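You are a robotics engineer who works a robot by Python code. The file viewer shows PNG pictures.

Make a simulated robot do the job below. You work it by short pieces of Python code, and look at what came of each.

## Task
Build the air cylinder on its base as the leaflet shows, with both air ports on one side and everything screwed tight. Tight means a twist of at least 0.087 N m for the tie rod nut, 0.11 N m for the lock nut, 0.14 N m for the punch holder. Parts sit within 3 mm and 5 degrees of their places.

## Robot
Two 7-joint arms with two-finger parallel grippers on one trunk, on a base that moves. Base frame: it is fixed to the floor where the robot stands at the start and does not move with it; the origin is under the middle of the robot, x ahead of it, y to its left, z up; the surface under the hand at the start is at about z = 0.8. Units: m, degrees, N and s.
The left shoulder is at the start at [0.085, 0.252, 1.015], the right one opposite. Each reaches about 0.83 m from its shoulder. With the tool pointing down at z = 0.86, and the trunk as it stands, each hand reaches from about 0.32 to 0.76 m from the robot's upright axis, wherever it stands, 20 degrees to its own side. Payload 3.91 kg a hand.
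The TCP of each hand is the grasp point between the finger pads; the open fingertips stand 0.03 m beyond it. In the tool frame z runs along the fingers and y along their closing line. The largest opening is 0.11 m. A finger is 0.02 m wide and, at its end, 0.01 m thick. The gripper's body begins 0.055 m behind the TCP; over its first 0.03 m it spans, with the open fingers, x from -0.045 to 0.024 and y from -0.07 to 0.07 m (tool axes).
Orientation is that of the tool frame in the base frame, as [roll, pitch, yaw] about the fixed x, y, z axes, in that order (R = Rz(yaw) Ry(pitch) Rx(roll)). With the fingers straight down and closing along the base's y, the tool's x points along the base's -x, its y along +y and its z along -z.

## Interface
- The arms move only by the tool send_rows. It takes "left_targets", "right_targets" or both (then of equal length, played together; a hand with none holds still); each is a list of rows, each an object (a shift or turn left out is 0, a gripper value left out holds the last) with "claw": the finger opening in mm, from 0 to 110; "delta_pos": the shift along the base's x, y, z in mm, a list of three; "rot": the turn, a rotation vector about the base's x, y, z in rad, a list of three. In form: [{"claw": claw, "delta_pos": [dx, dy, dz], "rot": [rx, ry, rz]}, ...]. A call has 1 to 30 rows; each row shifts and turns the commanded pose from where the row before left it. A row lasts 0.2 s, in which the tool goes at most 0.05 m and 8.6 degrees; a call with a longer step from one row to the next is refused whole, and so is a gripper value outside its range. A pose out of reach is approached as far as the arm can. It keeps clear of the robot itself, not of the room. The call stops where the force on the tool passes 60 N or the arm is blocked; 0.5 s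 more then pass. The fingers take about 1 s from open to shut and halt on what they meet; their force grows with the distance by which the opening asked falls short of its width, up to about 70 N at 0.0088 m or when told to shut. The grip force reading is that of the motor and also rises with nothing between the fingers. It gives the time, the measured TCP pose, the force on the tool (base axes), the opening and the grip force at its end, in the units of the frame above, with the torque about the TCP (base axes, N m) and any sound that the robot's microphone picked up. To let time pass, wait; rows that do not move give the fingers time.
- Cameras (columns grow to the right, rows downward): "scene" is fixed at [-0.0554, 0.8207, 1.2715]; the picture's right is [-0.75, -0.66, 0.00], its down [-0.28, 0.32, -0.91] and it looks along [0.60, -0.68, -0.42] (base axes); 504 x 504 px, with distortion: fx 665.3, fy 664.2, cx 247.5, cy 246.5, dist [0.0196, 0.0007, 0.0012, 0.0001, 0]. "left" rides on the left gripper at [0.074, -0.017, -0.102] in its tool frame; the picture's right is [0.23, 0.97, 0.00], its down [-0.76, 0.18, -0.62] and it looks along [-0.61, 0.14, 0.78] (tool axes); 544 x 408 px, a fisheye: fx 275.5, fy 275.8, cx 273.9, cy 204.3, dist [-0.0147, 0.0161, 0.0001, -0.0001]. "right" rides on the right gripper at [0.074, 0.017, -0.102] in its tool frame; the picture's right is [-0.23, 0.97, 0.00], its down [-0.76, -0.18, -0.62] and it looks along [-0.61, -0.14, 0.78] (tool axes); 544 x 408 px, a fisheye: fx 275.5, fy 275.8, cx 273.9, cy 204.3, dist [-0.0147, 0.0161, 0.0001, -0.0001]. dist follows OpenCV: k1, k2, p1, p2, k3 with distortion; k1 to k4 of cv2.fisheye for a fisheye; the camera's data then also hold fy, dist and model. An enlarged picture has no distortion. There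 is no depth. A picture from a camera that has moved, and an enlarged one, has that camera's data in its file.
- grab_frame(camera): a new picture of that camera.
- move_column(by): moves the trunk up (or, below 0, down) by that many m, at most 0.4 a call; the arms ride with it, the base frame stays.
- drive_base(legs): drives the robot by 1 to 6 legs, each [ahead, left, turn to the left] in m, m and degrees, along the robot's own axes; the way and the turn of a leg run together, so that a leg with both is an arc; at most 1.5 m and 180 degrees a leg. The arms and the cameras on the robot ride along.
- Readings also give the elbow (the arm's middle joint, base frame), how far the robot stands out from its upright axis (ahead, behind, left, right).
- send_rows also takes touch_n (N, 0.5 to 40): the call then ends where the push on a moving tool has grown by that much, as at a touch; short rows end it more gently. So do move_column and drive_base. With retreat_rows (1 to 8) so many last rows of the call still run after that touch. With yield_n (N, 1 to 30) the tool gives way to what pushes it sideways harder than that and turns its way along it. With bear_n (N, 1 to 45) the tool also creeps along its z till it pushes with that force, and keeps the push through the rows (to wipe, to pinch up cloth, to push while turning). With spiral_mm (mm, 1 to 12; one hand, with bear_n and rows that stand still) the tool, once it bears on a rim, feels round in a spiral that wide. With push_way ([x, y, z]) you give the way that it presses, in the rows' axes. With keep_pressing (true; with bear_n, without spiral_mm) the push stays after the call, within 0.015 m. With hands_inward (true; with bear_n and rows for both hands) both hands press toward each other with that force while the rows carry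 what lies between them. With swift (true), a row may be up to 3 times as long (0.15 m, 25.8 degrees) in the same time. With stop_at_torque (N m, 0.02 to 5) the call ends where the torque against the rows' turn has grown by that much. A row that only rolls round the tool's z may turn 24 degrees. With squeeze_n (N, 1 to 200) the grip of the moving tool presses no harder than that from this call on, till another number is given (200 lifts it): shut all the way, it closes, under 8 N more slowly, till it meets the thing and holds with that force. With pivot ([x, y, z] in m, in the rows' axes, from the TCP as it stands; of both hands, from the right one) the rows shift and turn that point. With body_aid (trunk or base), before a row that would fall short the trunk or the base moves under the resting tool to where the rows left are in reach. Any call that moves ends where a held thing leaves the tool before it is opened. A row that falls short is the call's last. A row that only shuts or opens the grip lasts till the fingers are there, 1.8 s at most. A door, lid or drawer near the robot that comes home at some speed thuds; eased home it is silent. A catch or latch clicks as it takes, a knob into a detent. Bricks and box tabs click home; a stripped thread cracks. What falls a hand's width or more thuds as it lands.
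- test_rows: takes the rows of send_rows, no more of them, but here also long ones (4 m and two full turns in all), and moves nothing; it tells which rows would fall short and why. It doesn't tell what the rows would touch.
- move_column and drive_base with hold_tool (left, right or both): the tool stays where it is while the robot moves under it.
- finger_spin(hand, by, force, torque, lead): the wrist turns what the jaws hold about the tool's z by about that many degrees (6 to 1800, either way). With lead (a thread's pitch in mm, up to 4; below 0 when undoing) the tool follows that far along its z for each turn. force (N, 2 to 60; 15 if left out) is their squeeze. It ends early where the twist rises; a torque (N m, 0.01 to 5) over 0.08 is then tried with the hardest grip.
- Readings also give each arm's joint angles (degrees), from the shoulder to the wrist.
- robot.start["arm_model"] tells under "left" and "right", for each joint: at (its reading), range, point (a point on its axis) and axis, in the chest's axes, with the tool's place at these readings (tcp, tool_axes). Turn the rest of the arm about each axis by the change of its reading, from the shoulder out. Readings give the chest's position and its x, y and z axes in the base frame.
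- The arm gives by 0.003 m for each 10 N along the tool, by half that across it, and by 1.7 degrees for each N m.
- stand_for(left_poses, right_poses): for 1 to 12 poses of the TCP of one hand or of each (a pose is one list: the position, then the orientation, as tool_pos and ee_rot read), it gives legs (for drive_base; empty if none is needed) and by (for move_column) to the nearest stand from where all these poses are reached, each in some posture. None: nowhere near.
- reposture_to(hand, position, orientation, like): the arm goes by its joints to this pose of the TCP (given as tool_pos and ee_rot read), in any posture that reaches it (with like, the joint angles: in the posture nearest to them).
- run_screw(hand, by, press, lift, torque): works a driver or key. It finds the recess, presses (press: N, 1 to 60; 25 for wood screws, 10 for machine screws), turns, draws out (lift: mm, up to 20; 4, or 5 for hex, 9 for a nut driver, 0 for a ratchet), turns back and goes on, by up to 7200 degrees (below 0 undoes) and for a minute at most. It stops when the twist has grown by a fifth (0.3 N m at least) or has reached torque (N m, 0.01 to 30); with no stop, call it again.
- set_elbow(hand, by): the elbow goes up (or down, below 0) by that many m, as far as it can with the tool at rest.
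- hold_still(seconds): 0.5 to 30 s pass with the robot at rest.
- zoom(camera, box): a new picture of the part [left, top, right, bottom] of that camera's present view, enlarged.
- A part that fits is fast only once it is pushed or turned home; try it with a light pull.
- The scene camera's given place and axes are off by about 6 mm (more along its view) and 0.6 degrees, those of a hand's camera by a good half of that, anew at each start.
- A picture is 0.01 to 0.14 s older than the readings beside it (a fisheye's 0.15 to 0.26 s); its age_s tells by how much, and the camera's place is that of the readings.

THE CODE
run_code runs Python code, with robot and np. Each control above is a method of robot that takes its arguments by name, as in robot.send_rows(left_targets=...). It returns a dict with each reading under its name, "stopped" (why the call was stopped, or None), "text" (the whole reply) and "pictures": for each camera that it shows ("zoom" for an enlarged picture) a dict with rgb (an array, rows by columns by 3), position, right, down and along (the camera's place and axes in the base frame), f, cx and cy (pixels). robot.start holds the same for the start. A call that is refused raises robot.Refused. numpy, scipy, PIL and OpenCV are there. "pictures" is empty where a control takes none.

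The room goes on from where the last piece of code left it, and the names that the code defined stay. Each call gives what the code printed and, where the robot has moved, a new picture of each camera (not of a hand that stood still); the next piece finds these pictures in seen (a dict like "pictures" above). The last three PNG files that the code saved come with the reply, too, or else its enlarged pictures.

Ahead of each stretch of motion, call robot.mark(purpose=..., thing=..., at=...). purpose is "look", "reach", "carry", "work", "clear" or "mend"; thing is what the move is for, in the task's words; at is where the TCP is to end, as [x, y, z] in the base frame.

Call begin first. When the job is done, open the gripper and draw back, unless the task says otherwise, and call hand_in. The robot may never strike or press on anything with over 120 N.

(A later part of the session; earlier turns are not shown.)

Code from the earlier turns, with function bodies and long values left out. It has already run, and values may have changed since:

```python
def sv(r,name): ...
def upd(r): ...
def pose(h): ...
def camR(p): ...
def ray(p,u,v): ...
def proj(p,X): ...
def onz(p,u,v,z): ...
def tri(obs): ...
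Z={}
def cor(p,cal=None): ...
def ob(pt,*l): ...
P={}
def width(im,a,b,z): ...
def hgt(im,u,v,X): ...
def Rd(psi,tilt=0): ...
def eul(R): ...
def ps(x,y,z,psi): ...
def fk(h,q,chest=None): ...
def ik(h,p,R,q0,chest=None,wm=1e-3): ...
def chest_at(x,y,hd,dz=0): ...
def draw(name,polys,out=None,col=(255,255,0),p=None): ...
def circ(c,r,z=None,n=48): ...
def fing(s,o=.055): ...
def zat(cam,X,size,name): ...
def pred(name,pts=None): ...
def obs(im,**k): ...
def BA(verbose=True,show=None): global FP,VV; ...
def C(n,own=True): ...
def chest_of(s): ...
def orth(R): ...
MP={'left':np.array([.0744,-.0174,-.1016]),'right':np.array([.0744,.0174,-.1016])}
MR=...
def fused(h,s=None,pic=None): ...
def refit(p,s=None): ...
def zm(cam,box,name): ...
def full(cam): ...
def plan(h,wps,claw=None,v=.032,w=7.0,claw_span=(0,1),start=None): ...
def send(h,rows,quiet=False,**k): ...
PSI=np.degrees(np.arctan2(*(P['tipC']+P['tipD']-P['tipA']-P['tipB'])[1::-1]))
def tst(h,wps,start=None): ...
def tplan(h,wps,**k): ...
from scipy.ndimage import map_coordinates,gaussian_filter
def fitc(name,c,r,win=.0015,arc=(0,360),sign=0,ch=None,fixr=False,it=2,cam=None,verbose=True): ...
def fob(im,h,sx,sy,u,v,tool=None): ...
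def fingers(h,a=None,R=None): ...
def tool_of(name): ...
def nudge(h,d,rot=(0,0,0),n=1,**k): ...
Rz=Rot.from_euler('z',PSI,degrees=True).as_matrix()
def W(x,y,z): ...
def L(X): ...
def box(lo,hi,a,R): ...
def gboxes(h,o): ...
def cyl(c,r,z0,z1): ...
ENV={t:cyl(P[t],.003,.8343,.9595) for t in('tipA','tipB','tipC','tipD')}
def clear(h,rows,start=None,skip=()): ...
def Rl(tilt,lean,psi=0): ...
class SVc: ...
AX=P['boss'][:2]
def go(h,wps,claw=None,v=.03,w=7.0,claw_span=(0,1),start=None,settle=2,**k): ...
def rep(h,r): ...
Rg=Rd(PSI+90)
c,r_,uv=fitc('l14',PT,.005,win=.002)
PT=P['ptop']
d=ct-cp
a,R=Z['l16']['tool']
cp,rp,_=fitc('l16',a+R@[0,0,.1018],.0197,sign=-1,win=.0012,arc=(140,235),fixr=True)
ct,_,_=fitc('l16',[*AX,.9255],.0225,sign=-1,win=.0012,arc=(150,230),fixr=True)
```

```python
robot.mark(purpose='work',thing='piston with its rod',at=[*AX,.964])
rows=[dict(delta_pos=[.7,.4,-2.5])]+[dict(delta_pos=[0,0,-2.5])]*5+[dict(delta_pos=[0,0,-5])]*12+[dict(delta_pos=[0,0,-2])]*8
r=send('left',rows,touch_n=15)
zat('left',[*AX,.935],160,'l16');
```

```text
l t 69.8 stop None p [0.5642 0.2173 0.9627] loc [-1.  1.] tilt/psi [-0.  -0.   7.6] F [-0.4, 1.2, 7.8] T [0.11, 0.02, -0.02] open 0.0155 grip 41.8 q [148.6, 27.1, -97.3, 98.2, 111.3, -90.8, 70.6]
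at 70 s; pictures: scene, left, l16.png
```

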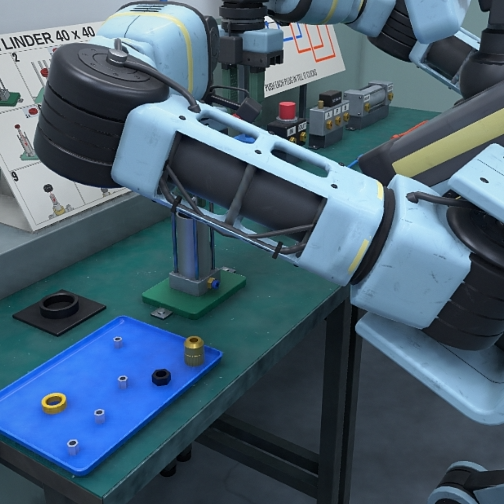

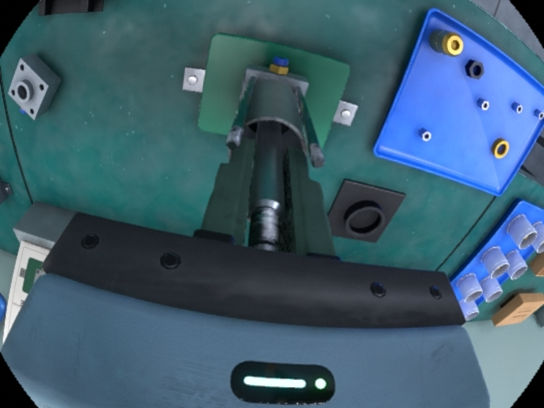

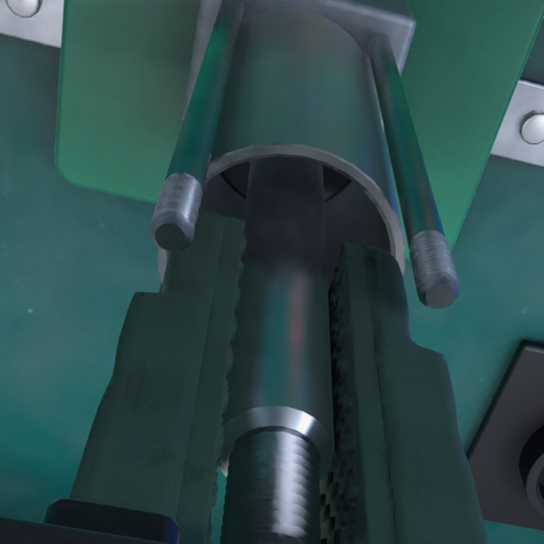

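```python
robot.mark(purpose='clear',thing='piston with its rod',at=[*AX,1.045])
send('left',[dict(delta_pos=[0,0,4]),dict(claw=42)],quiet=True)
G=P['gland'];ENV['piston']=cyl(AX,.008,.86,1.003)
robot.mark(purpose='reach',thing='yellow gland ring',at=[*G[:2],.836])
go('left',[([*AX,1.01],Rd(PSI)),(W(-2,6,1.046),None),(W(-15,70,1.05),None),(W(-30,220,.94),None),([*G[:2],.875],None)],v=.03)
zat('left',G,90,'l17');pred('l17');c,r_,uv=fitc('l17',G,.013,sign=-1,ch=[1,1,-.5],win=.002);fitc('l17',c,.0085,sign=1,ch=[1,1,-.5],win=.001)
zat('scene',[*AX,.96],84,'s17');draw('s17',[circ(AX,.005,1.003),circ(AX,.0225,.9255)])
```

```text
l t 74.5 stop None p [0.4925 0.5051 0.8752] loc [-34.8 295.7] tilt/psi [-0.  -0.1  7.7] F [-0.01, -0.03, -0.48] T [-0.01, 0.01, -0.02] open 0.042 grip 0.0 q [144.1, 72.8, -103.9, 112.0, 96.8, -92.0, 39.4]
l17 {'gland': (270.4, 287.1)}
l17 circle [0.4932 0.5064 0.8123] D 26.04 inl 120 / 120 px [273.6 285. ]
l17 circle [0.4929 0.5063 0.8123] D 16.83 inl 120 / 120 px [273.7 282.6]
at 75 s; pictures: scene, left, l17.png, s17.png
```

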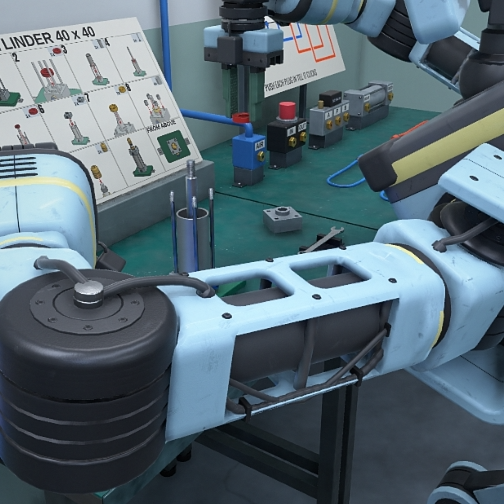

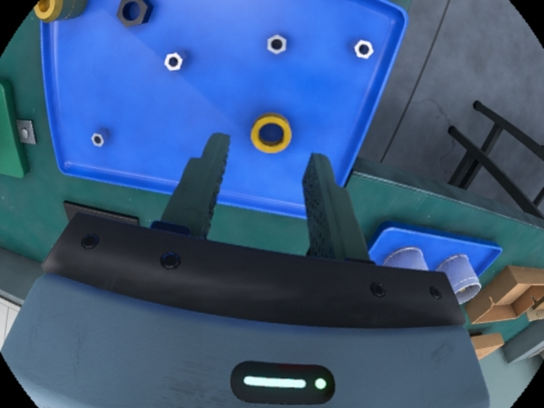

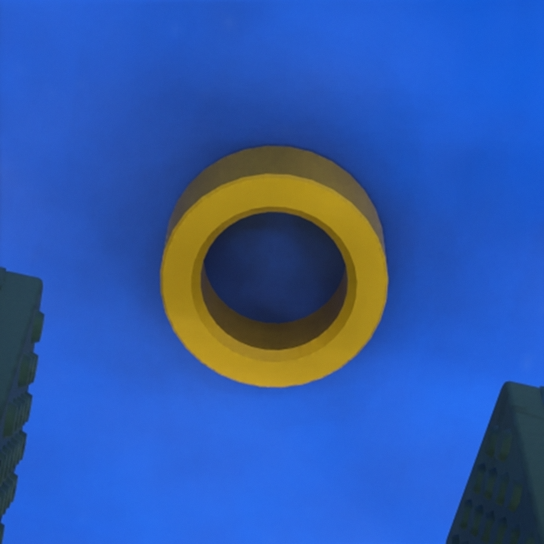

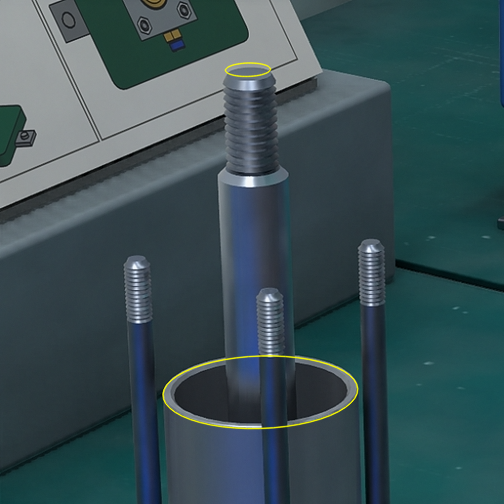

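```python
obs('l17',gland=uv)
robot.mark(purpose='carry',thing='second red bumper ring',at=[*AX,.959])
go('right',[(W(3,-25,1.05),Rg),([*AX,1.043],None)],v=.028)
zat('right',[*AX,1.008],130,'r18');a,R=Z['r18']['tool']
cr,_,_=fitc('r18',a+R@[0,0,.0248],.0169,sign=-1,ch=[1,-.3,-.3],win=.002);print(L(cr),R.T@(cr-a));pred('r18')
draw('r18',[circ(cr,.0169),circ(AX,.005,1.0022)]+[[P[t]] for t in('tipB','tipD')])
zat('scene',[*AX,1.0],84,'s18');draw('s18',[circ(AX,.005,1.0022),circ(AX,.017,cr[2])])
```

```text
r t 76.6 stop None p [0.5641 0.2161 1.042 ] loc [-1.2 -0.1] tilt/psi [-0.1  0.1 97.5] F [-0.27, 0.19, 0.17] T [-0.02, 0.0, 0.08] open 0.0329 grip 17.2 q [148.8, -8.6, -83.6, 59.1, 109.2, -104.1, -19.2]
r18 circle [0.5645 0.2164 1.0174] D 33.94 inl 85 / 120 px [279.7 320.7]
[-0.8065  0.1408  1.0174] [-0.0005 -0.      0.0248]
r18 {'n1': (408.7, 391.5), 'screwL': (334.7, 159.6), 'tipA': (402.6, 214.2), 'tipB': (364.6, 7.9), 'tipC': (202.1, 255.1), 'tipD': (141.3, 61.0)}
at 77 s; pictures: scene, right, r18.png, s18.png
```

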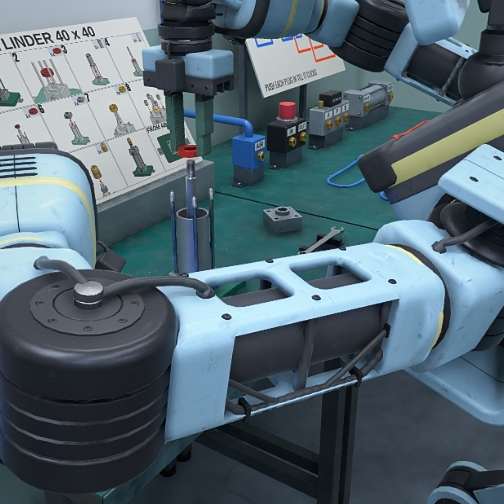

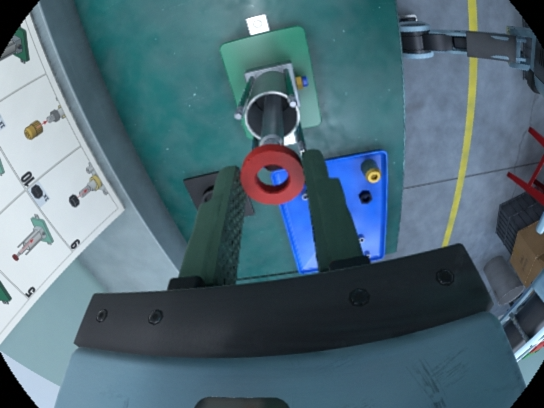

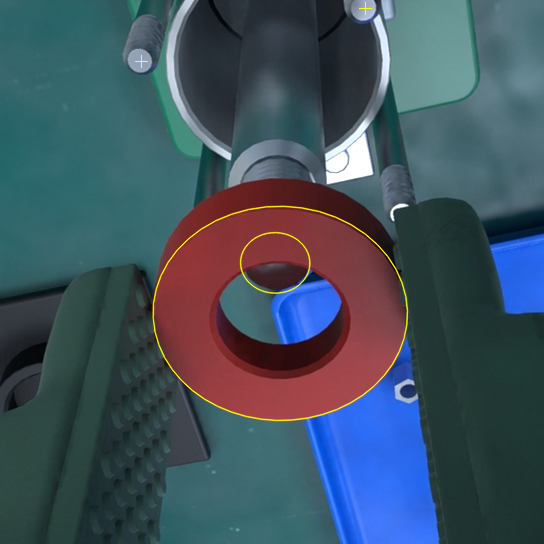

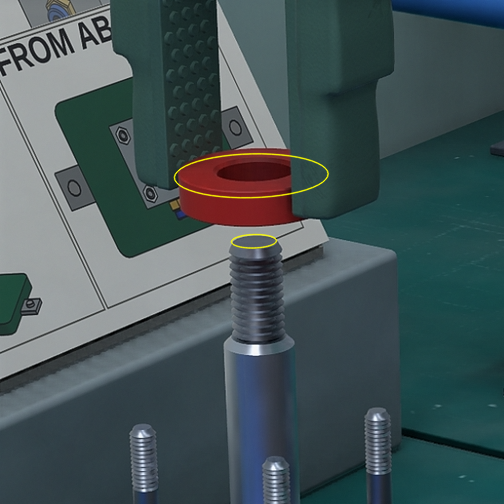

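```python
rows=[dict(delta_pos=[.5,.2,-3])]+[dict(delta_pos=[0,0,-5])]*15+[dict(delta_pos=[0,0,-3])]
r=send('right',rows,touch_n=6)
if not r['stopped']:
    robot.mark(purpose='clear',thing='second red bumper ring',at=[*AX,1.045])
    send('right',[dict(claw=44),{},{}])
zat('right',[*AX,.92],170,'r18');zat('scene',[*AX,.96],84,'s18');
```

```text
r t 80.4 stop None p [0.5642 0.2167 0.9606] loc [-1.1  0.4] tilt/psi [-0.1  0.1 97.4] F [-0.6, 0.6, 0.3] T [-0.01, -0.04, 0.02] open 0.0329 grip 17.5 q [141.4, -5.7, -87.6, 69.0, 105.0, -96.5, -14.7]
r t 81.4 stop None p [0.5641 0.2166 0.9606] loc [-1.2  0.4] tilt/psi [-0.1  0.1 97.4] F [0.15, -0.17, -0.17] T [-0.02, -0.01, -0.02] open 0.0437 grip 0.0 q [141.4, -5.7, -87.6, 69.0, 105.0, -96.5, -14.7]
at 81 s; pictures: scene, right, r18.png, s18.png
```

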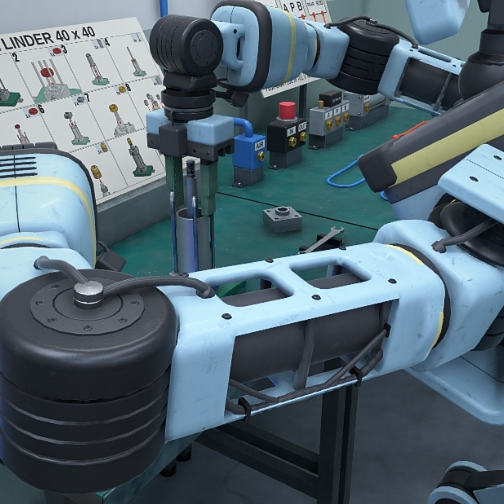

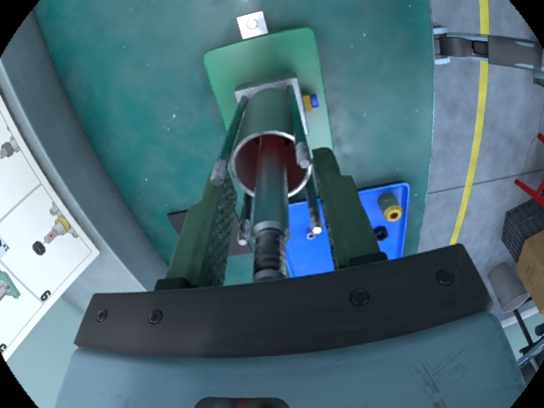

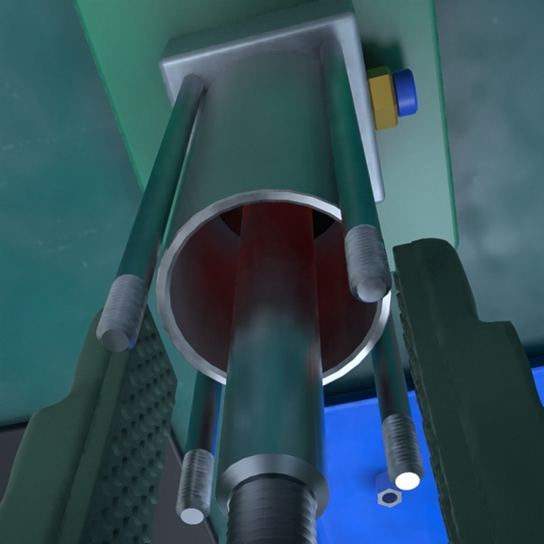

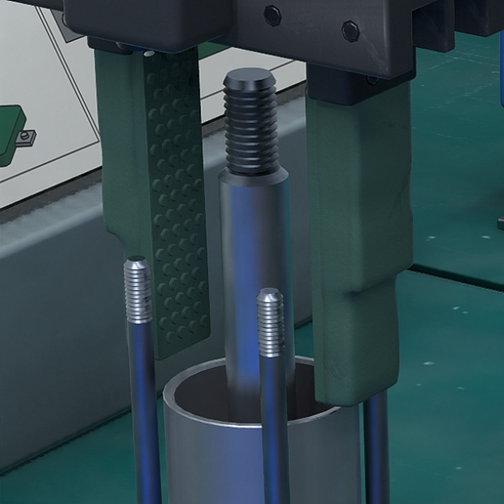

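```python
go('right',[([*AX,1.048],Rg)],claw=52,v=.03,settle=1)
zat('right',[*AX,.89],70,'r19');draw('r19',[circ(AX,.017,.8705)],out='r19o')
```

```text
r t 82.8 stop None p [0.566  0.2153 1.0475] loc [ 0.5 -1.2] tilt/psi [ 0.3 -0.4 97.4] F [1.1, -0.5, 0.4] T [-0.01, 0.03, -0.02] open 0.052 grip 0.0 q [148.9, -8.6, -82.9, 58.1, 109.3, -104.7, -19.7]
at 83 s; pictures: scene, right, r19.png, r19o.png
```

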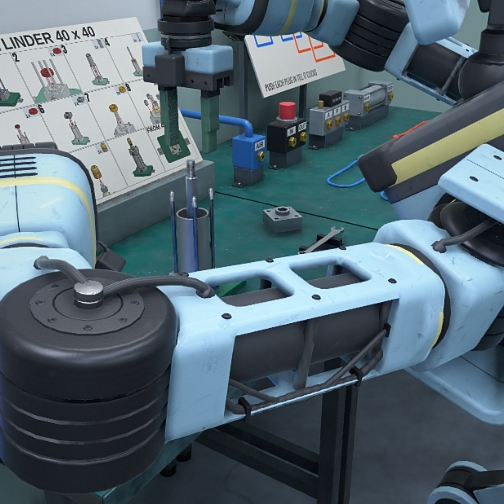

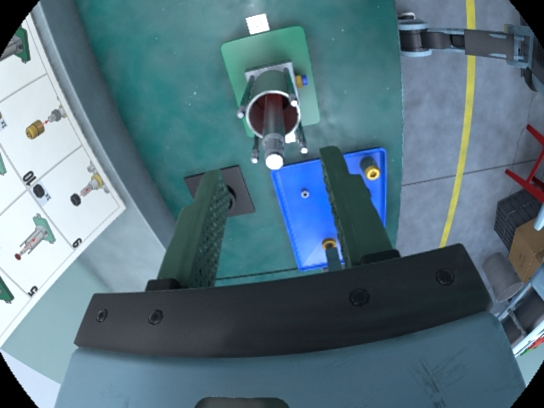

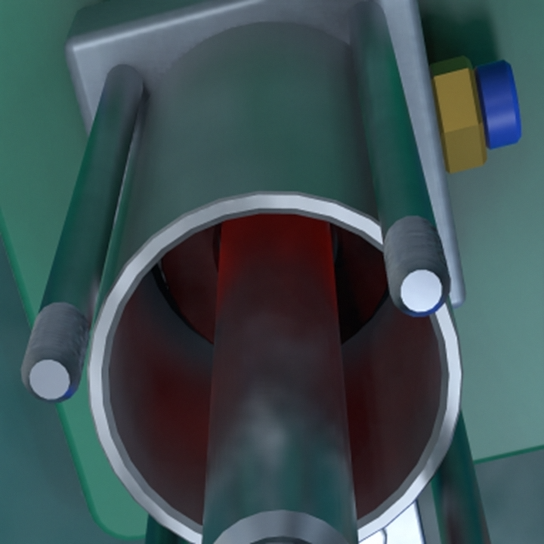

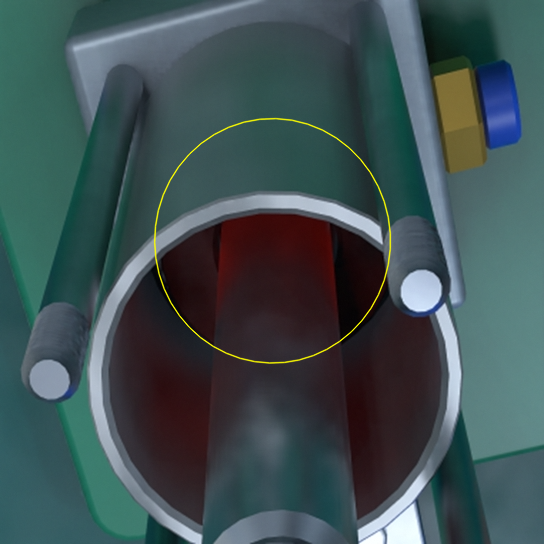

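```python
CC=np.mean([P['ch%d'%i] for i in(1,2,3,4)],0); dv=P['ch2']+P['ch3']-P['ch1']-P['ch4'];PC=np.degrees(np.arctan2(dv[1],dv[0]));print(CC,PC)
robot.mark(purpose='reach',thing='front cover',at=[*CC[:2],.838])
go('right',[(W(5,-70,1.04),Rd(PSI+105)),([CC[0]-.005,CC[1]+.03,.92],Rd(PC-5)),([*CC[:2],.878],Rd(PC))],claw=72,v=.032)
zat('right',CC,150,'r20');pred('r20')
hs=[]
for i in(1,2,3,4):
    c,r_,uv=fitc('r20',P['ch%d'%i],.0037,sign=1,win=.002);hs.append(c);obs('r20',**{'ch%d'%i:uv})
c,r_,uv=fitc('r20',P['cboss'],.009,sign=1,win=.002)
hs=np.array(hs);dv=hs[1]+hs[2]-hs[0]-hs[3];print(hs.mean(0),np.degrees(np.arctan2(dv[1],dv[0])))
```

```text
[ 0.6184 -0.0561  0.828 ] 150.46487747444178
r t 85.9 stop None p [ 0.6187 -0.055   0.8801] loc [  17.8 -276. ] tilt/psi [ -0.3   0.3 150.1] F [0.53, 0.05, -0.11] T [-0.02, 0.0, 0.04] open 0.072 grip 0.2 q [128.2, 39.2, -85.1, 102.8, 93.7, -96.0, -79.3]
r20 {'cboss': (271.5, 312.7), 'ch1': (139.0, 218.2), 'ch2': (200.4, 394.9), 'ch3': (391.0, 357.6), 'ch4': (356.1, 167.5)}
r20 circle [ 0.6449 -0.048   0.828 ] D 7.76 inl 120 / 120 px [133.2 219.2]
r20 circle [ 0.6118 -0.0292  0.828 ] D 7.82 inl 115 / 120 px [195.2 396.1]
r20 circle [ 0.593  -0.0623  0.828 ] D 7.77 inl 120 / 120 px [385.4 358.8]
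r20 circle [ 0.626  -0.0811  0.828 ] D 7.8 inl 120 / 120 px [349.9 169.4]
r20 circle [ 0.6188 -0.055   0.8359] D 18.02 inl 119 / 120 px [265.3 315.1]
[ 0.6189 -0.0551  0.828 ] 150.3822692706907
at 86 s; pictures: scene, right, r20.png
```

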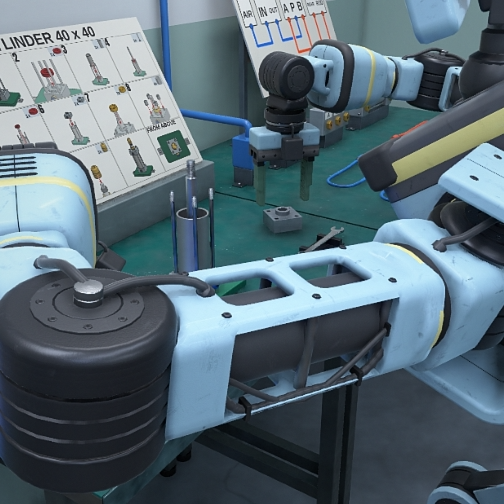

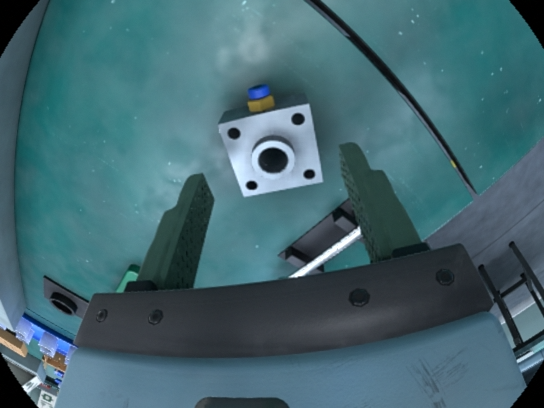

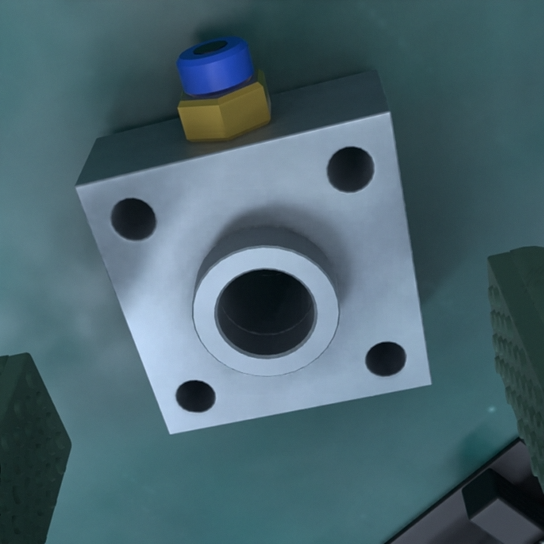

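```python
cc=hs.mean(0)
go('right',[([*cc[:2],.838],Rd(150.4))],v=.02,start=Z['r20']['tool'],settle=1,quiet=True)
send('right',[dict(claw=0)],squeeze_n=40)
BA(show=['boss','tipA','tipB','tipC','tipD'],verbose=False);print(P['boss'],np.degrees(np.arctan2(*(P['tipC']+P['tipD']-P['tipA']-P['tipB'])[1::-1])))
robot.mark(purpose='carry',thing='front cover',at=[*AX,.96])
go('right',[([cc[0],cc[1]+.003,.875],Rd(146)),([.6,.06,1.01],Rd(75)),(W(4,-35,1.056),Rd(PSI+6)),([*AX,1.051],Rd(PSI))],v=.032,w=8.2)
def cover_meas(name):
    a,R=fused('right');zat('right',a-[0,0,.01],190,name);a,R=Z[name]['tool'];hs=[]
    for sx,sy in[(1,1),(1,-1),(-1,1),(-1,-1)]:
        c,r_,uv=fitc(name,a+R@[sx*.019,sy*.019,.0103],.0039,sign=1,win=.002,verbose=False);hs.append(c)
    hs=np.array(hs);dv=hs[2]+hs[3]-hs[0]-hs[1];print('cover',L(hs.mean(0)),np.degrees(np.arctan2(dv[1],dv[0])),np.linalg.norm(hs[0]-hs[3])/2**.5,'in tool',R.T@(hs.mean(0)-a))
    draw(name,[circ(c,.0039) for c in hs]+[[P[t]] for t in('tipA','tipB','screwL')]);return hs
hs=cover_meas('r21')
zat('scene',[*AX,1.0],100,'s21');draw('s21',[circ(AX,.005,1.0022),[W(x,y,hs[0,2]) for x,y in[(27,27),(27,-27),(-27,-27),(-27,27),(27,27)]]])
```

```text
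r t 88.7 stop None p [ 0.6192 -0.0569  0.8368] loc [  18.1 -277.9] tilt/psi [  0.1   0.1 150.5] F [0.17, -0.11, 0.3] T [0.01, 0.03, -0.01] open 0.0531 grip 41.2 q [125.2, 39.5, -88.1, 103.2, 90.6, -92.1, -79.9]
[0.5654 0.2166 0.8443] 7.513219301683533
r t 93.4 stop None p [0.5653 0.2177 1.0524] loc [0.2 1.3] tilt/psi [ 0.  -0.4  7.8] F [0.24, 0.57, -1.67] T [-0.02, 0.03, 0.0] open 0.0531 grip 40.9 q [153.5, -9.2, -89.8, 57.1, 116.0, -101.1, 68.0]
cover [1.6922 0.9836 1.042 ] 7.706402270142879 0.03844494611473211 in tool [-0.0013 -0.0001  0.0103]
at 93 s; pictures: scene, right, r21.png, s21.png
```

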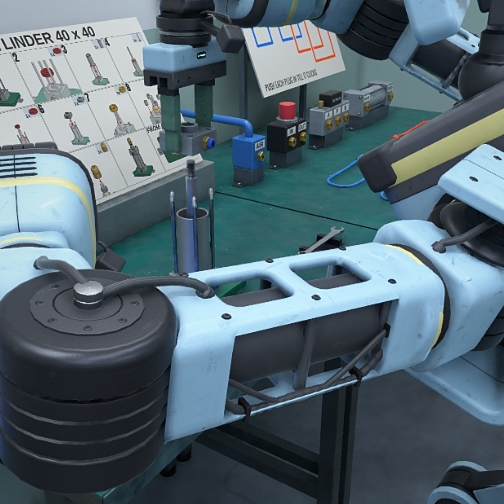

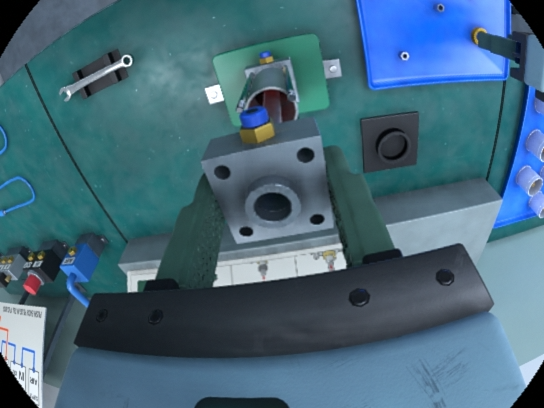

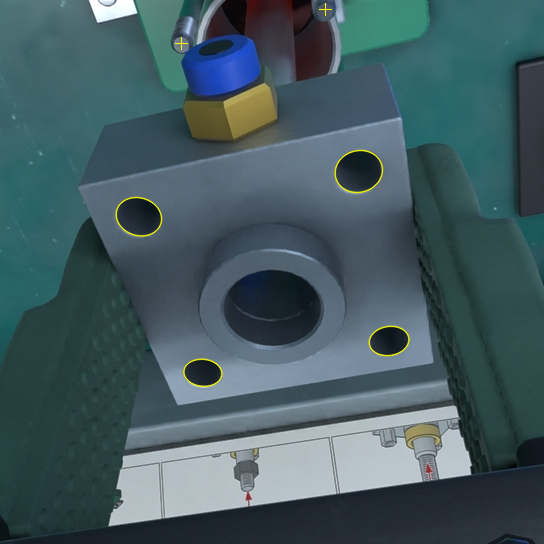

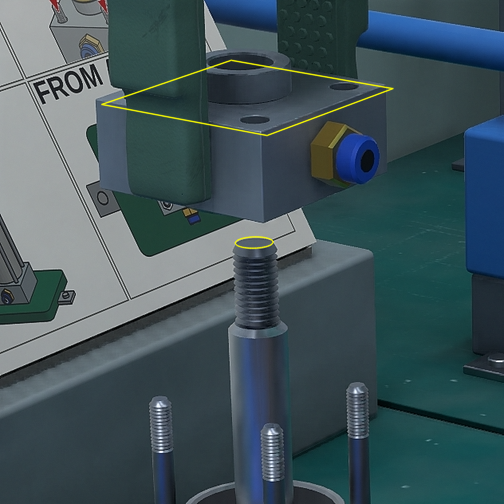

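```python
rows=[dict(delta_pos=list(Rz@[-.9,-1.0,-4]),rot=list(np.radians([0,.35,-.2])))]+[dict(delta_pos=[0,0,-5])]*5+[dict(delta_pos=[0,0,-3])]*12+[dict(delta_pos=[0,0,-5])]*3+[dict(delta_pos=[0,0,-2.5])]*8
r=send('right',rows,touch_n=10)
zat('scene',[*AX,.96],100,'s21');draw('s21',[circ(AX,.005,1.0022),[W(x,y,.9495) for x,y in[(27,27),(27,-27),(-27,-27),(-27,27),(27,27)]]])
```

```text
r t 99.8 stop stopped in row 29 (right hand): the force on the tool changed by as much as was asked; the commanded pose now lies on the row's line, as far along as the tool got p [0.5643 0.217  0.9592] loc [-0.9  0.8] tilt/psi [0.2 0.2 7.4] F [0.3, 0.3, 1.0] T [0.01, -0.04, 0.0] open 0.0531 grip 40.7 q [145.4, -5.6, -93.7, 69.1, 111.3, -91.9, 74.0]
   >> stopped in row 29 (right hand): the force on the tool changed by as much as was asked; the commanded pose now lies on the row's line, as far along as the tool got
at 100 s; pictures: scene, right, s21.png
```

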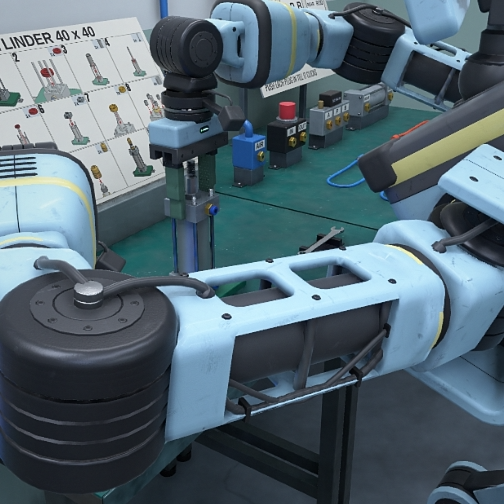

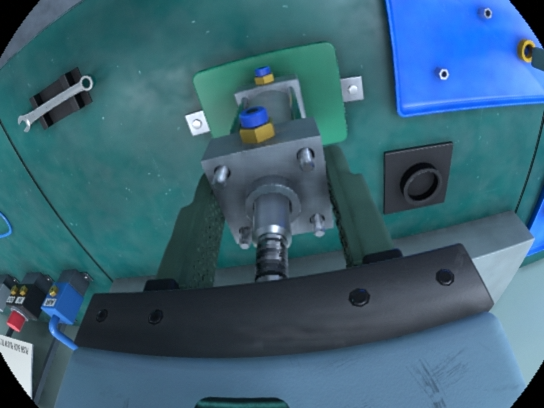

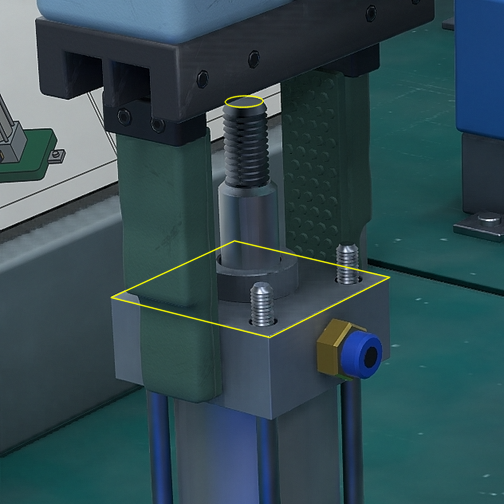

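```python
def view_px(h,a,R,X):
    p=dict(full(h));p['position']=a+R@MP[h];p['right'],p['down'],p['along']=(R@MR[h]).T;return proj(cor(p),X)
park=W(-30,-235,1.04);print(view_px('right',park,Rd(PSI),[[*AX,.95],[*AX,1.02]]))
robot.mark(purpose='clear',thing='front cover',at=list(park))
send('right',[dict(claw=66)],quiet=True)
go('right',[([*AX,1.02],Rd(PSI)),(W(-8,-12,1.048),None),(W(-20,-90,1.05),None),(park,None)],v=.032,settle=0)
G=P['gland'];print(G)
robot.mark(purpose='reach',thing='yellow gland ring',at=[*G[:2],.836])
go('left',[([*G[:2],.8355],Rd(PSI))],v=.02,start=tool_of('l17'),settle=1,quiet=True)
send('left',[dict(claw=0)],squeeze_n=35)
zat('left',G,110,'l22');c,r_,uv=fitc('l22',G,.013,sign=-1,ch=[1,1,-.5],win=.002);a,R=Z['l22']['tool'];print(R.T@(c-a))
zat('scene',[*AX,.96],100,'s22');zat('right',[*AX,.955],100,'r22');pred('r22')
```

```text
[[521.7901 127.2715]
 [572.9054 166.9571]]
r t 103.1 stop None p [ 0.5651 -0.021   1.0397] loc [ -31.  -235.4] tilt/psi [ 0.  -0.3  7.4] F [-0.3, 0.3, -0.1] T [0.04, -0.02, -0.04] open 0.0661 grip 0.0 q [152.3, 33.0, -88.1, 99.8, 115.8, -102.0, 69.5]
[0.4935 0.5062 0.8124]
l t 105.6 stop None p [0.4934 0.5059 0.8362] loc [-33.8 296.4] tilt/psi [-0.1 -0.1  7.7] F [-0.07, 0.22, -0.11] T [0.01, 0.02, -0.02] open 0.0247 grip 32.2 q [139.4, 73.2, -105.1, 112.3, 93.3, -87.2, 39.3]
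l22 circle [0.4941 0.5057 0.8124] D 26.15 inl 86 / 120 px [267.1 289.2]
[-0.0004 -0.0001  0.0237]
r22 {'boss': (106.7, 219.6), 'n1': (487.0, 86.8), 'screwL': (224.7, 163.7), 'tipA': (499.3, 215.2), 'tipB': (339.2, 249.5), 'tipC': (409.5, 345.8), 'tipD': (273.3, 371.1)}
at 106 s; pictures: scene, right, left, l22.png, s22.png, r22.png
```

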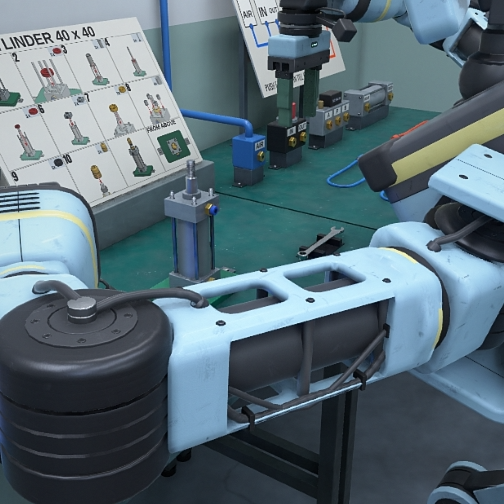

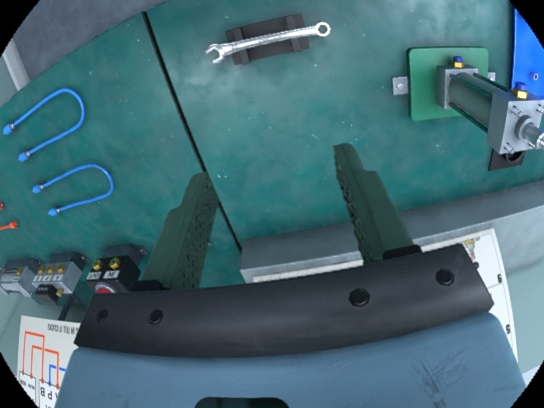

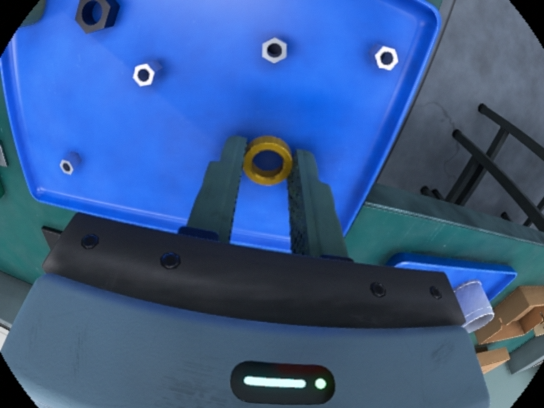

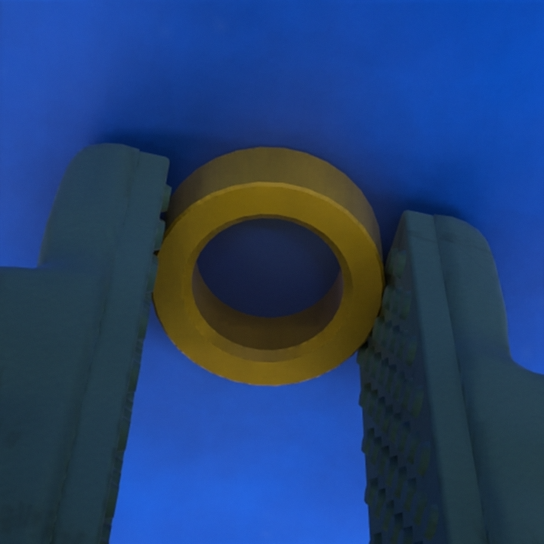

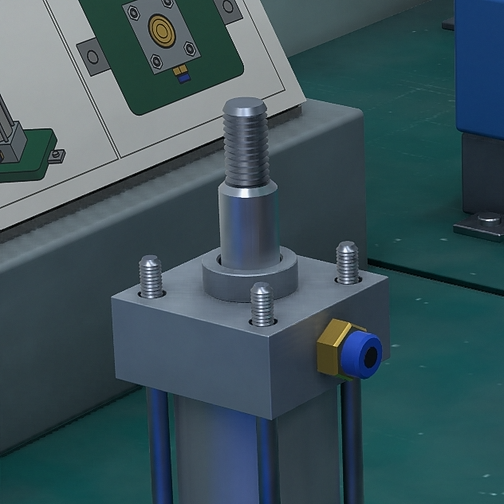

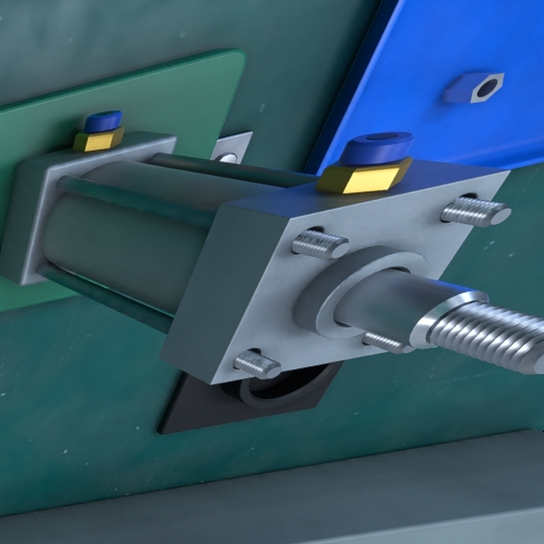

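```python
robot.mark(purpose='carry',thing='yellow gland ring',at=[*AX,.991])
go('left',[([G[0]+.002,G[1]-.005,.87],Rd(PSI)),(W(-15,130,1.02),None),(W(-3,30,1.052),None),([*AX,1.044],None)],v=.032)
zat('left',[*AX,.99],150,'l23');a,R=Z['l23']['tool']
cr,_,_=fitc('l23',a+R@[-.0004,0,.0237],.013,sign=-1,ch=[1,1,-1.5],win=.002);print(L(cr),R.T@(cr-a))
for t in('tipA','tipB'):
    c,_,_=fitc('l23',P[t],.0019,win=.0012,fixr=True);print(t,1000*Rz.T@(c-P[t]))
draw('l23',[circ(cr,.013),circ(AX,.005,1.0022)]+[[P[t]] for t in('tipA','tipB')])
zat('scene',[*AX,.99],100,'s23');draw('s23',[circ(AX,.005,1.0022),circ(AX,.013,cr[2])])
```

```text
l t 109.2 stop None p [0.5649 0.2162 1.0436] loc [-0.5 -0.1] tilt/psi [ 0.  -0.1  7.2] F [-0.23, 0.25, 0.18] T [-0.03, 0.03, 0.02] open 0.0247 grip 32.1 q [154.6, 24.7, -92.7, 89.9, 117.0, -99.6, 67.1]
l23 circle [0.5651 0.2157 1.0198] D 26.09 inl 78 / 120 px [266.1 377.3]
[-0.3021 -0.699   1.0198] [-0.0004 -0.0001  0.0237]
l23 circle [0.5443 0.2328 0.96  ] D 3.8 inl 45 / 120 px [384.7 169.9]
tipA [ 0.2784 -0.2856  0.    ]
l23 circle [0.5494 0.1948 0.96  ] D 3.8 inl 41 / 120 px [200.3 126.6]
tipB [ 0.3925 -0.6058  0.    ]
at 109 s; pictures: scene, left, l23.png, s23.png
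```

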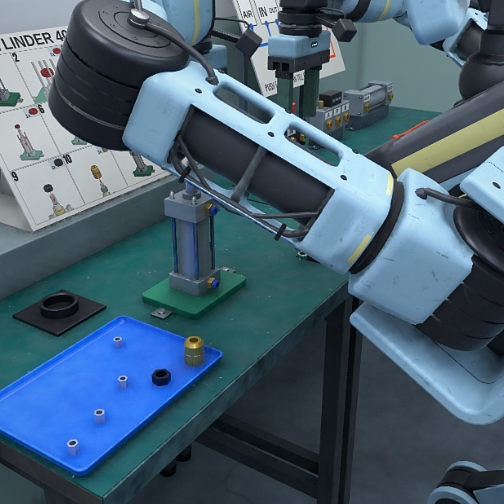

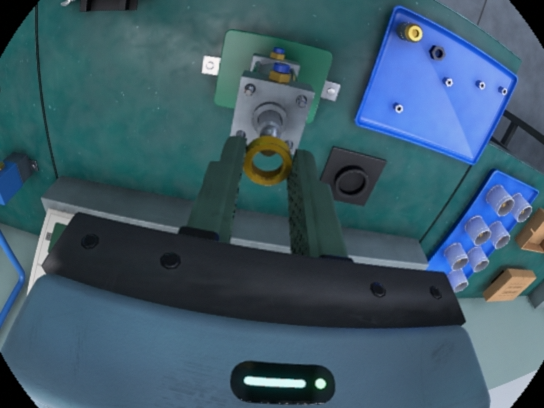

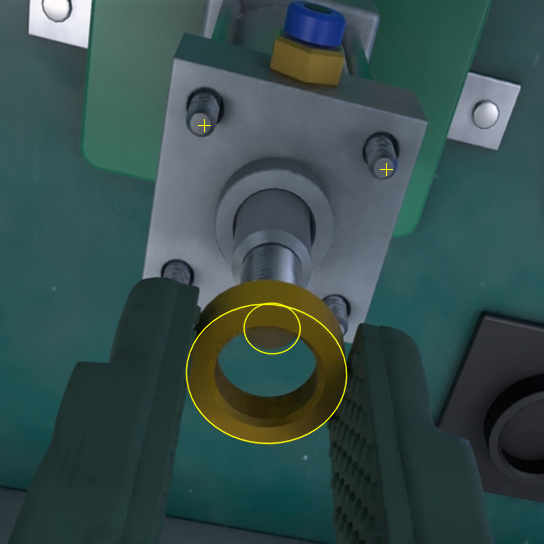

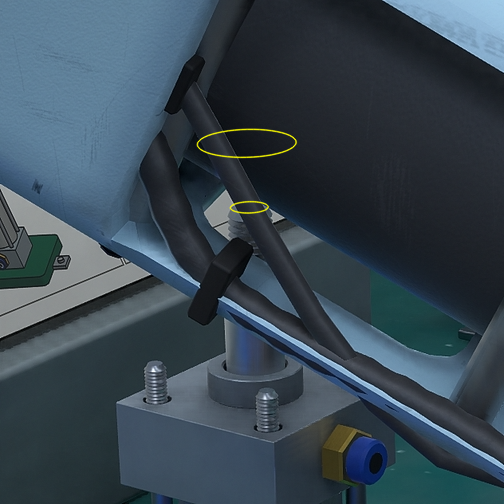

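```python
robot.mark(purpose='work',thing='yellow gland ring',at=[*AX,.991])
rows=[dict(delta_pos=list(Rz@[.2,.3,-4]))]+[dict(delta_pos=[0,0,-5])]*5+[dict(delta_pos=[0,0,-3])]*6+[dict(delta_pos=[0,0,-2])]*9
r=send('left',rows,touch_n=18)
zat('left',[*AX,.965],150,'l23');zat('right',[*AX,.955],80,'r22');draw('r22',[circ(AX,.013,.9575)])
```

```text
l t 113.9 stop stopped in row 21 (left hand): the force on the tool changed by as much as was asked; the commanded pose now lies on the row's line, as far along as the tool got p [0.5653 0.217  0.9905] loc [0.  0.6] tilt/psi [-0.1 -0.2  7.1] F [-0.1, -0.7, 2.2] T [0.02, 0.05, -0.04] open 0.0247 grip 32.4 q [150.2, 26.7, -95.1, 95.9, 112.9, -93.9, 69.2]
   >> heard: snap
   >> stopped in row 21 (left hand): the force on the tool changed by as much as was asked; the commanded pose now lies on the row's line, as far along as the tool got
at 114 s; pictures: scene, left, l23.png, r22.png
```

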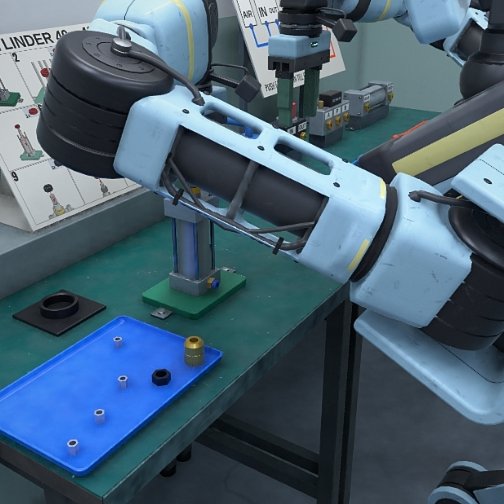

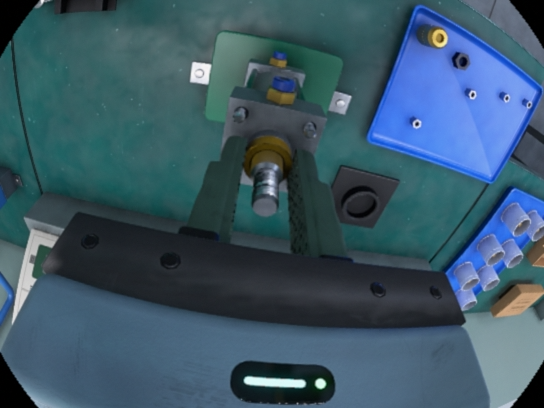

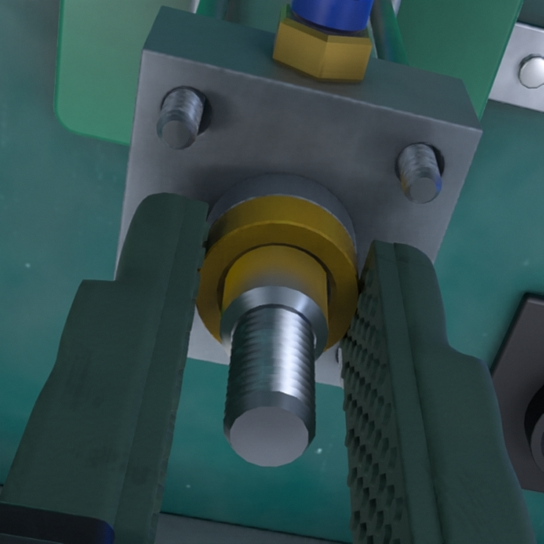

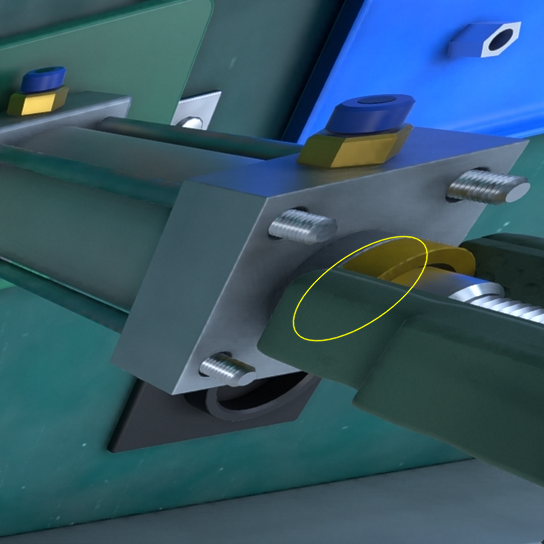

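```python
send('left',[dict(delta_pos=[0,0,2.6]),{},{},{}])
zat('right',[*AX,.955],80,'r22b');draw('r22b',[[W(x,y,.9495) for x,y in[(27,27),(27,-27),(-27,-27),(-27,27),(27,27)]]])
r=send('left',[dict(delta_pos=[0,0,-2])]*7,touch_n=20)
zat('right',[*AX,.955],80,'r22');draw('r22',[[W(x,y,.9495) for x,y in[(27,27),(27,-27),(-27,-27),(-27,27),(27,27)]]])
```

```text
l t 114.7 stop None p [0.5657 0.2166 0.9915] loc [0.4 0.2] tilt/psi [0.3 0.1 7.3] F [-0.01, -0.15, -1.71] T [-0.01, 0.0, -0.01] open 0.0247 grip 32.3 q [150.3, 26.4, -95.0, 95.4, 113.2, -94.5, 69.2]
l t 116.8 stop stopped in row 7 (left hand): the force on the tool changed by as much as was asked; the commanded pose now lies on the row's line, as far along as the tool got p [0.5657 0.2179 0.9901] loc [0.5 1.4] tilt/psi [-0.  -0.4  7.2] F [0.4, -0.5, 3.2] T [-0.02, 0.03, 0.0] open 0.0247 grip 32.2 q [149.9, 26.7, -94.7, 95.9, 112.5, -94.2, 69.5]
   >> stopped in row 7 (left hand): the force on the tool changed by as much as was asked; the commanded pose now lies on the row's line, as far along as the tool got
at 117 s; pictures: scene, r22b.png, r22.png
```

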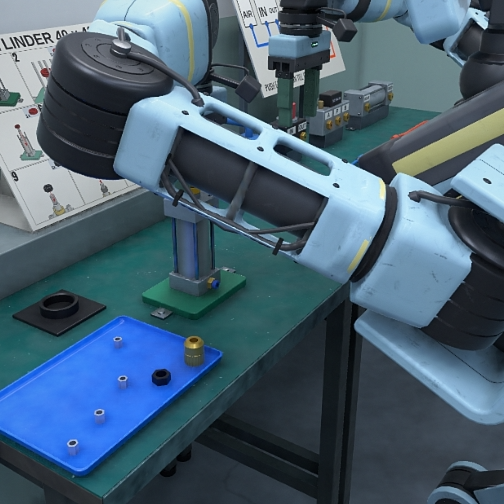

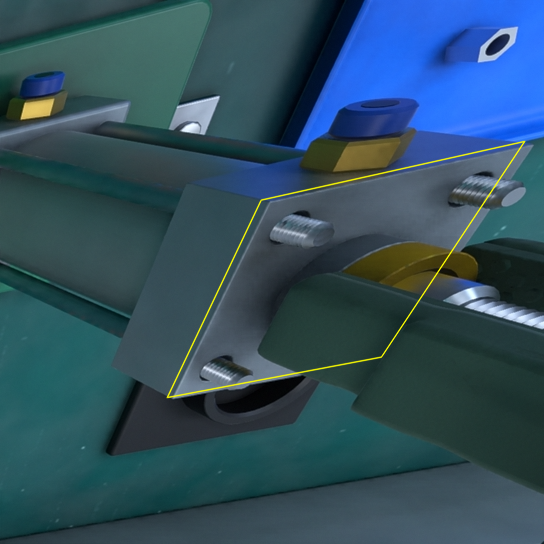

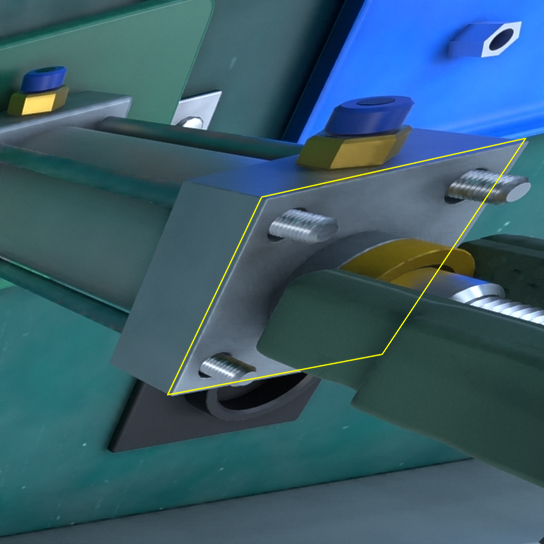

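```python
def hexp(c,af,ang,z=None):
    a=np.radians(ang+30+60*np.arange(7));r=af/3**.5
    return np.c_[c[0]+r*np.cos(a),c[1]+r*np.sin(a),np.full(7,c[2] if z is None else z)]
def fithex(name,c,af,sign=-1,ch=(1,1,0),verbose=True):
    p=C(name);im=gaussian_filter(p['rgb'].astype(float)@np.array(ch,float),1.0)
    def sc(x):
        cc=np.array([c[0]+x[0]/1000,c[1]+x[1]/1000,c[2]]);s=0
        for d,w in((-.0005,-1),(.0005,1)):
            h=hexp(cc,af+d,x[2]);t=np.linspace(.05,.95,10)[:,None,None];pts=(h[:-1]*(1-t)+h[1:]*t).reshape(-1,3);uv=proj(p,pts)
            s=s+w*map_coordinates(im,[uv[:,1],uv[:,0]],order=1)
        return -np.mean(np.sqrt(np.abs(s))) if sign==0 else -np.mean(np.sign(sign*s)*np.sqrt(abs(s)))
    from scipy.optimize import minimize
    b=min((sc([0,0,a]),a) for a in range(0,60,3))
    s=minimize(sc,[0,0,b[1]],method='Nelder-Mead',options=dict(initial_simplex=np.array([0,0,b[1]])+np.r_[np.zeros((1,3)),np.diag([.2,.2,2])]))
    cc=np.array([c[0]+s.x[0]/1000,c[1]+s.x[1]/1000,c[2]])
    if verbose: print(name,'hex',cc,'flat normal',round(s.x[2]%60,1),'score',round(-s.fun,1))
    return cc,s.x[2]%60
HA={}
for n,ims in dict(n1=['l_a','r3_a','s_a'],n2=['l_tray','l2_tray','s_tray'],n3=['l_tray','l2_tray','s_tray'],n4=['l_tray','l2_tray','s_tray']).items():
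    print(n);HA[n]=[fithex(im,P[n],.01)[1] for im in ims]
HA['lock']=[fithex(im,P['lock'],.019,sign=1,ch=(-1,0,1))[1] for im in('l_tray','l2_tray','r3_a')]
h=hexp(P['n3'],.01,HA['n3'][2]);i=np.argmax(proj(C('s_tray'),h)[:,1]);print(proj(C('s_tray'),h[i]),hgt('s_tray',320,317,h[i]),P['n3'])
h=hexp(P['lock'],.019,HA['lock'][2]);i=np.argmax(proj(C('s_punch'),h)[:,1]);print(proj(C('s_punch'),h[i]),hgt('s_punch',135,426,h[i]),P['lock'])
```

```text
n1
l_a hex [0.5344 0.3844 0.8148] flat normal 1.6 score 8.5
r3_a hex [0.5343 0.3845 0.8148] flat normal 0.6 score 8.1
s_a hex [0.5347 0.3848 0.8148] flat normal 1.5 score 7.3
n2
l_tray hex [0.465  0.4336 0.8148] flat normal 25.5 score 10.3
l2_tray hex [0.4651 0.4335 0.8148] flat normal 24.8 score 11.3
s_tray hex [0.4651 0.4338 0.8148] flat normal 25.6 score 9.1
n3
l_tray hex [0.437  0.4882 0.8148] flat normal 48.2 score 10.6
l2_tray hex [0.4373 0.4881 0.8148] flat normal 49.2 score 10.8
s_tray hex [0.4371 0.4884 0.8148] flat normal 49.0 score 9.5
n4
l_tray hex [0.4188 0.5351 0.8148] flat normal 16.8 score 11.1
l2_tray hex [0.4192 0.535  0.8148] flat normal 14.8 score 10.7
s_tray hex [0.4189 0.5353 0.8148] flat normal 15.7 score 10.1
l_tray hex [0.4397 0.3978 0.8135] flat normal 22.5 score 6.9
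l2_tray hex [0.4398 0.3978 0.8135] flat normal 22.8 score 6.8
r3_a hex [0.4396 0.3977 0.8135] flat normal 22.7 score 7.3
[315.141  278.2916] [0.4325 0.4922 0.8036] [0.4369 0.4884 0.8148]
[131.8718 385.0683] [0.4354 0.4082 0.8039] [0.4396 0.3981 0.8135]
at 117 s; pictures: none, as the robot has not moved
```

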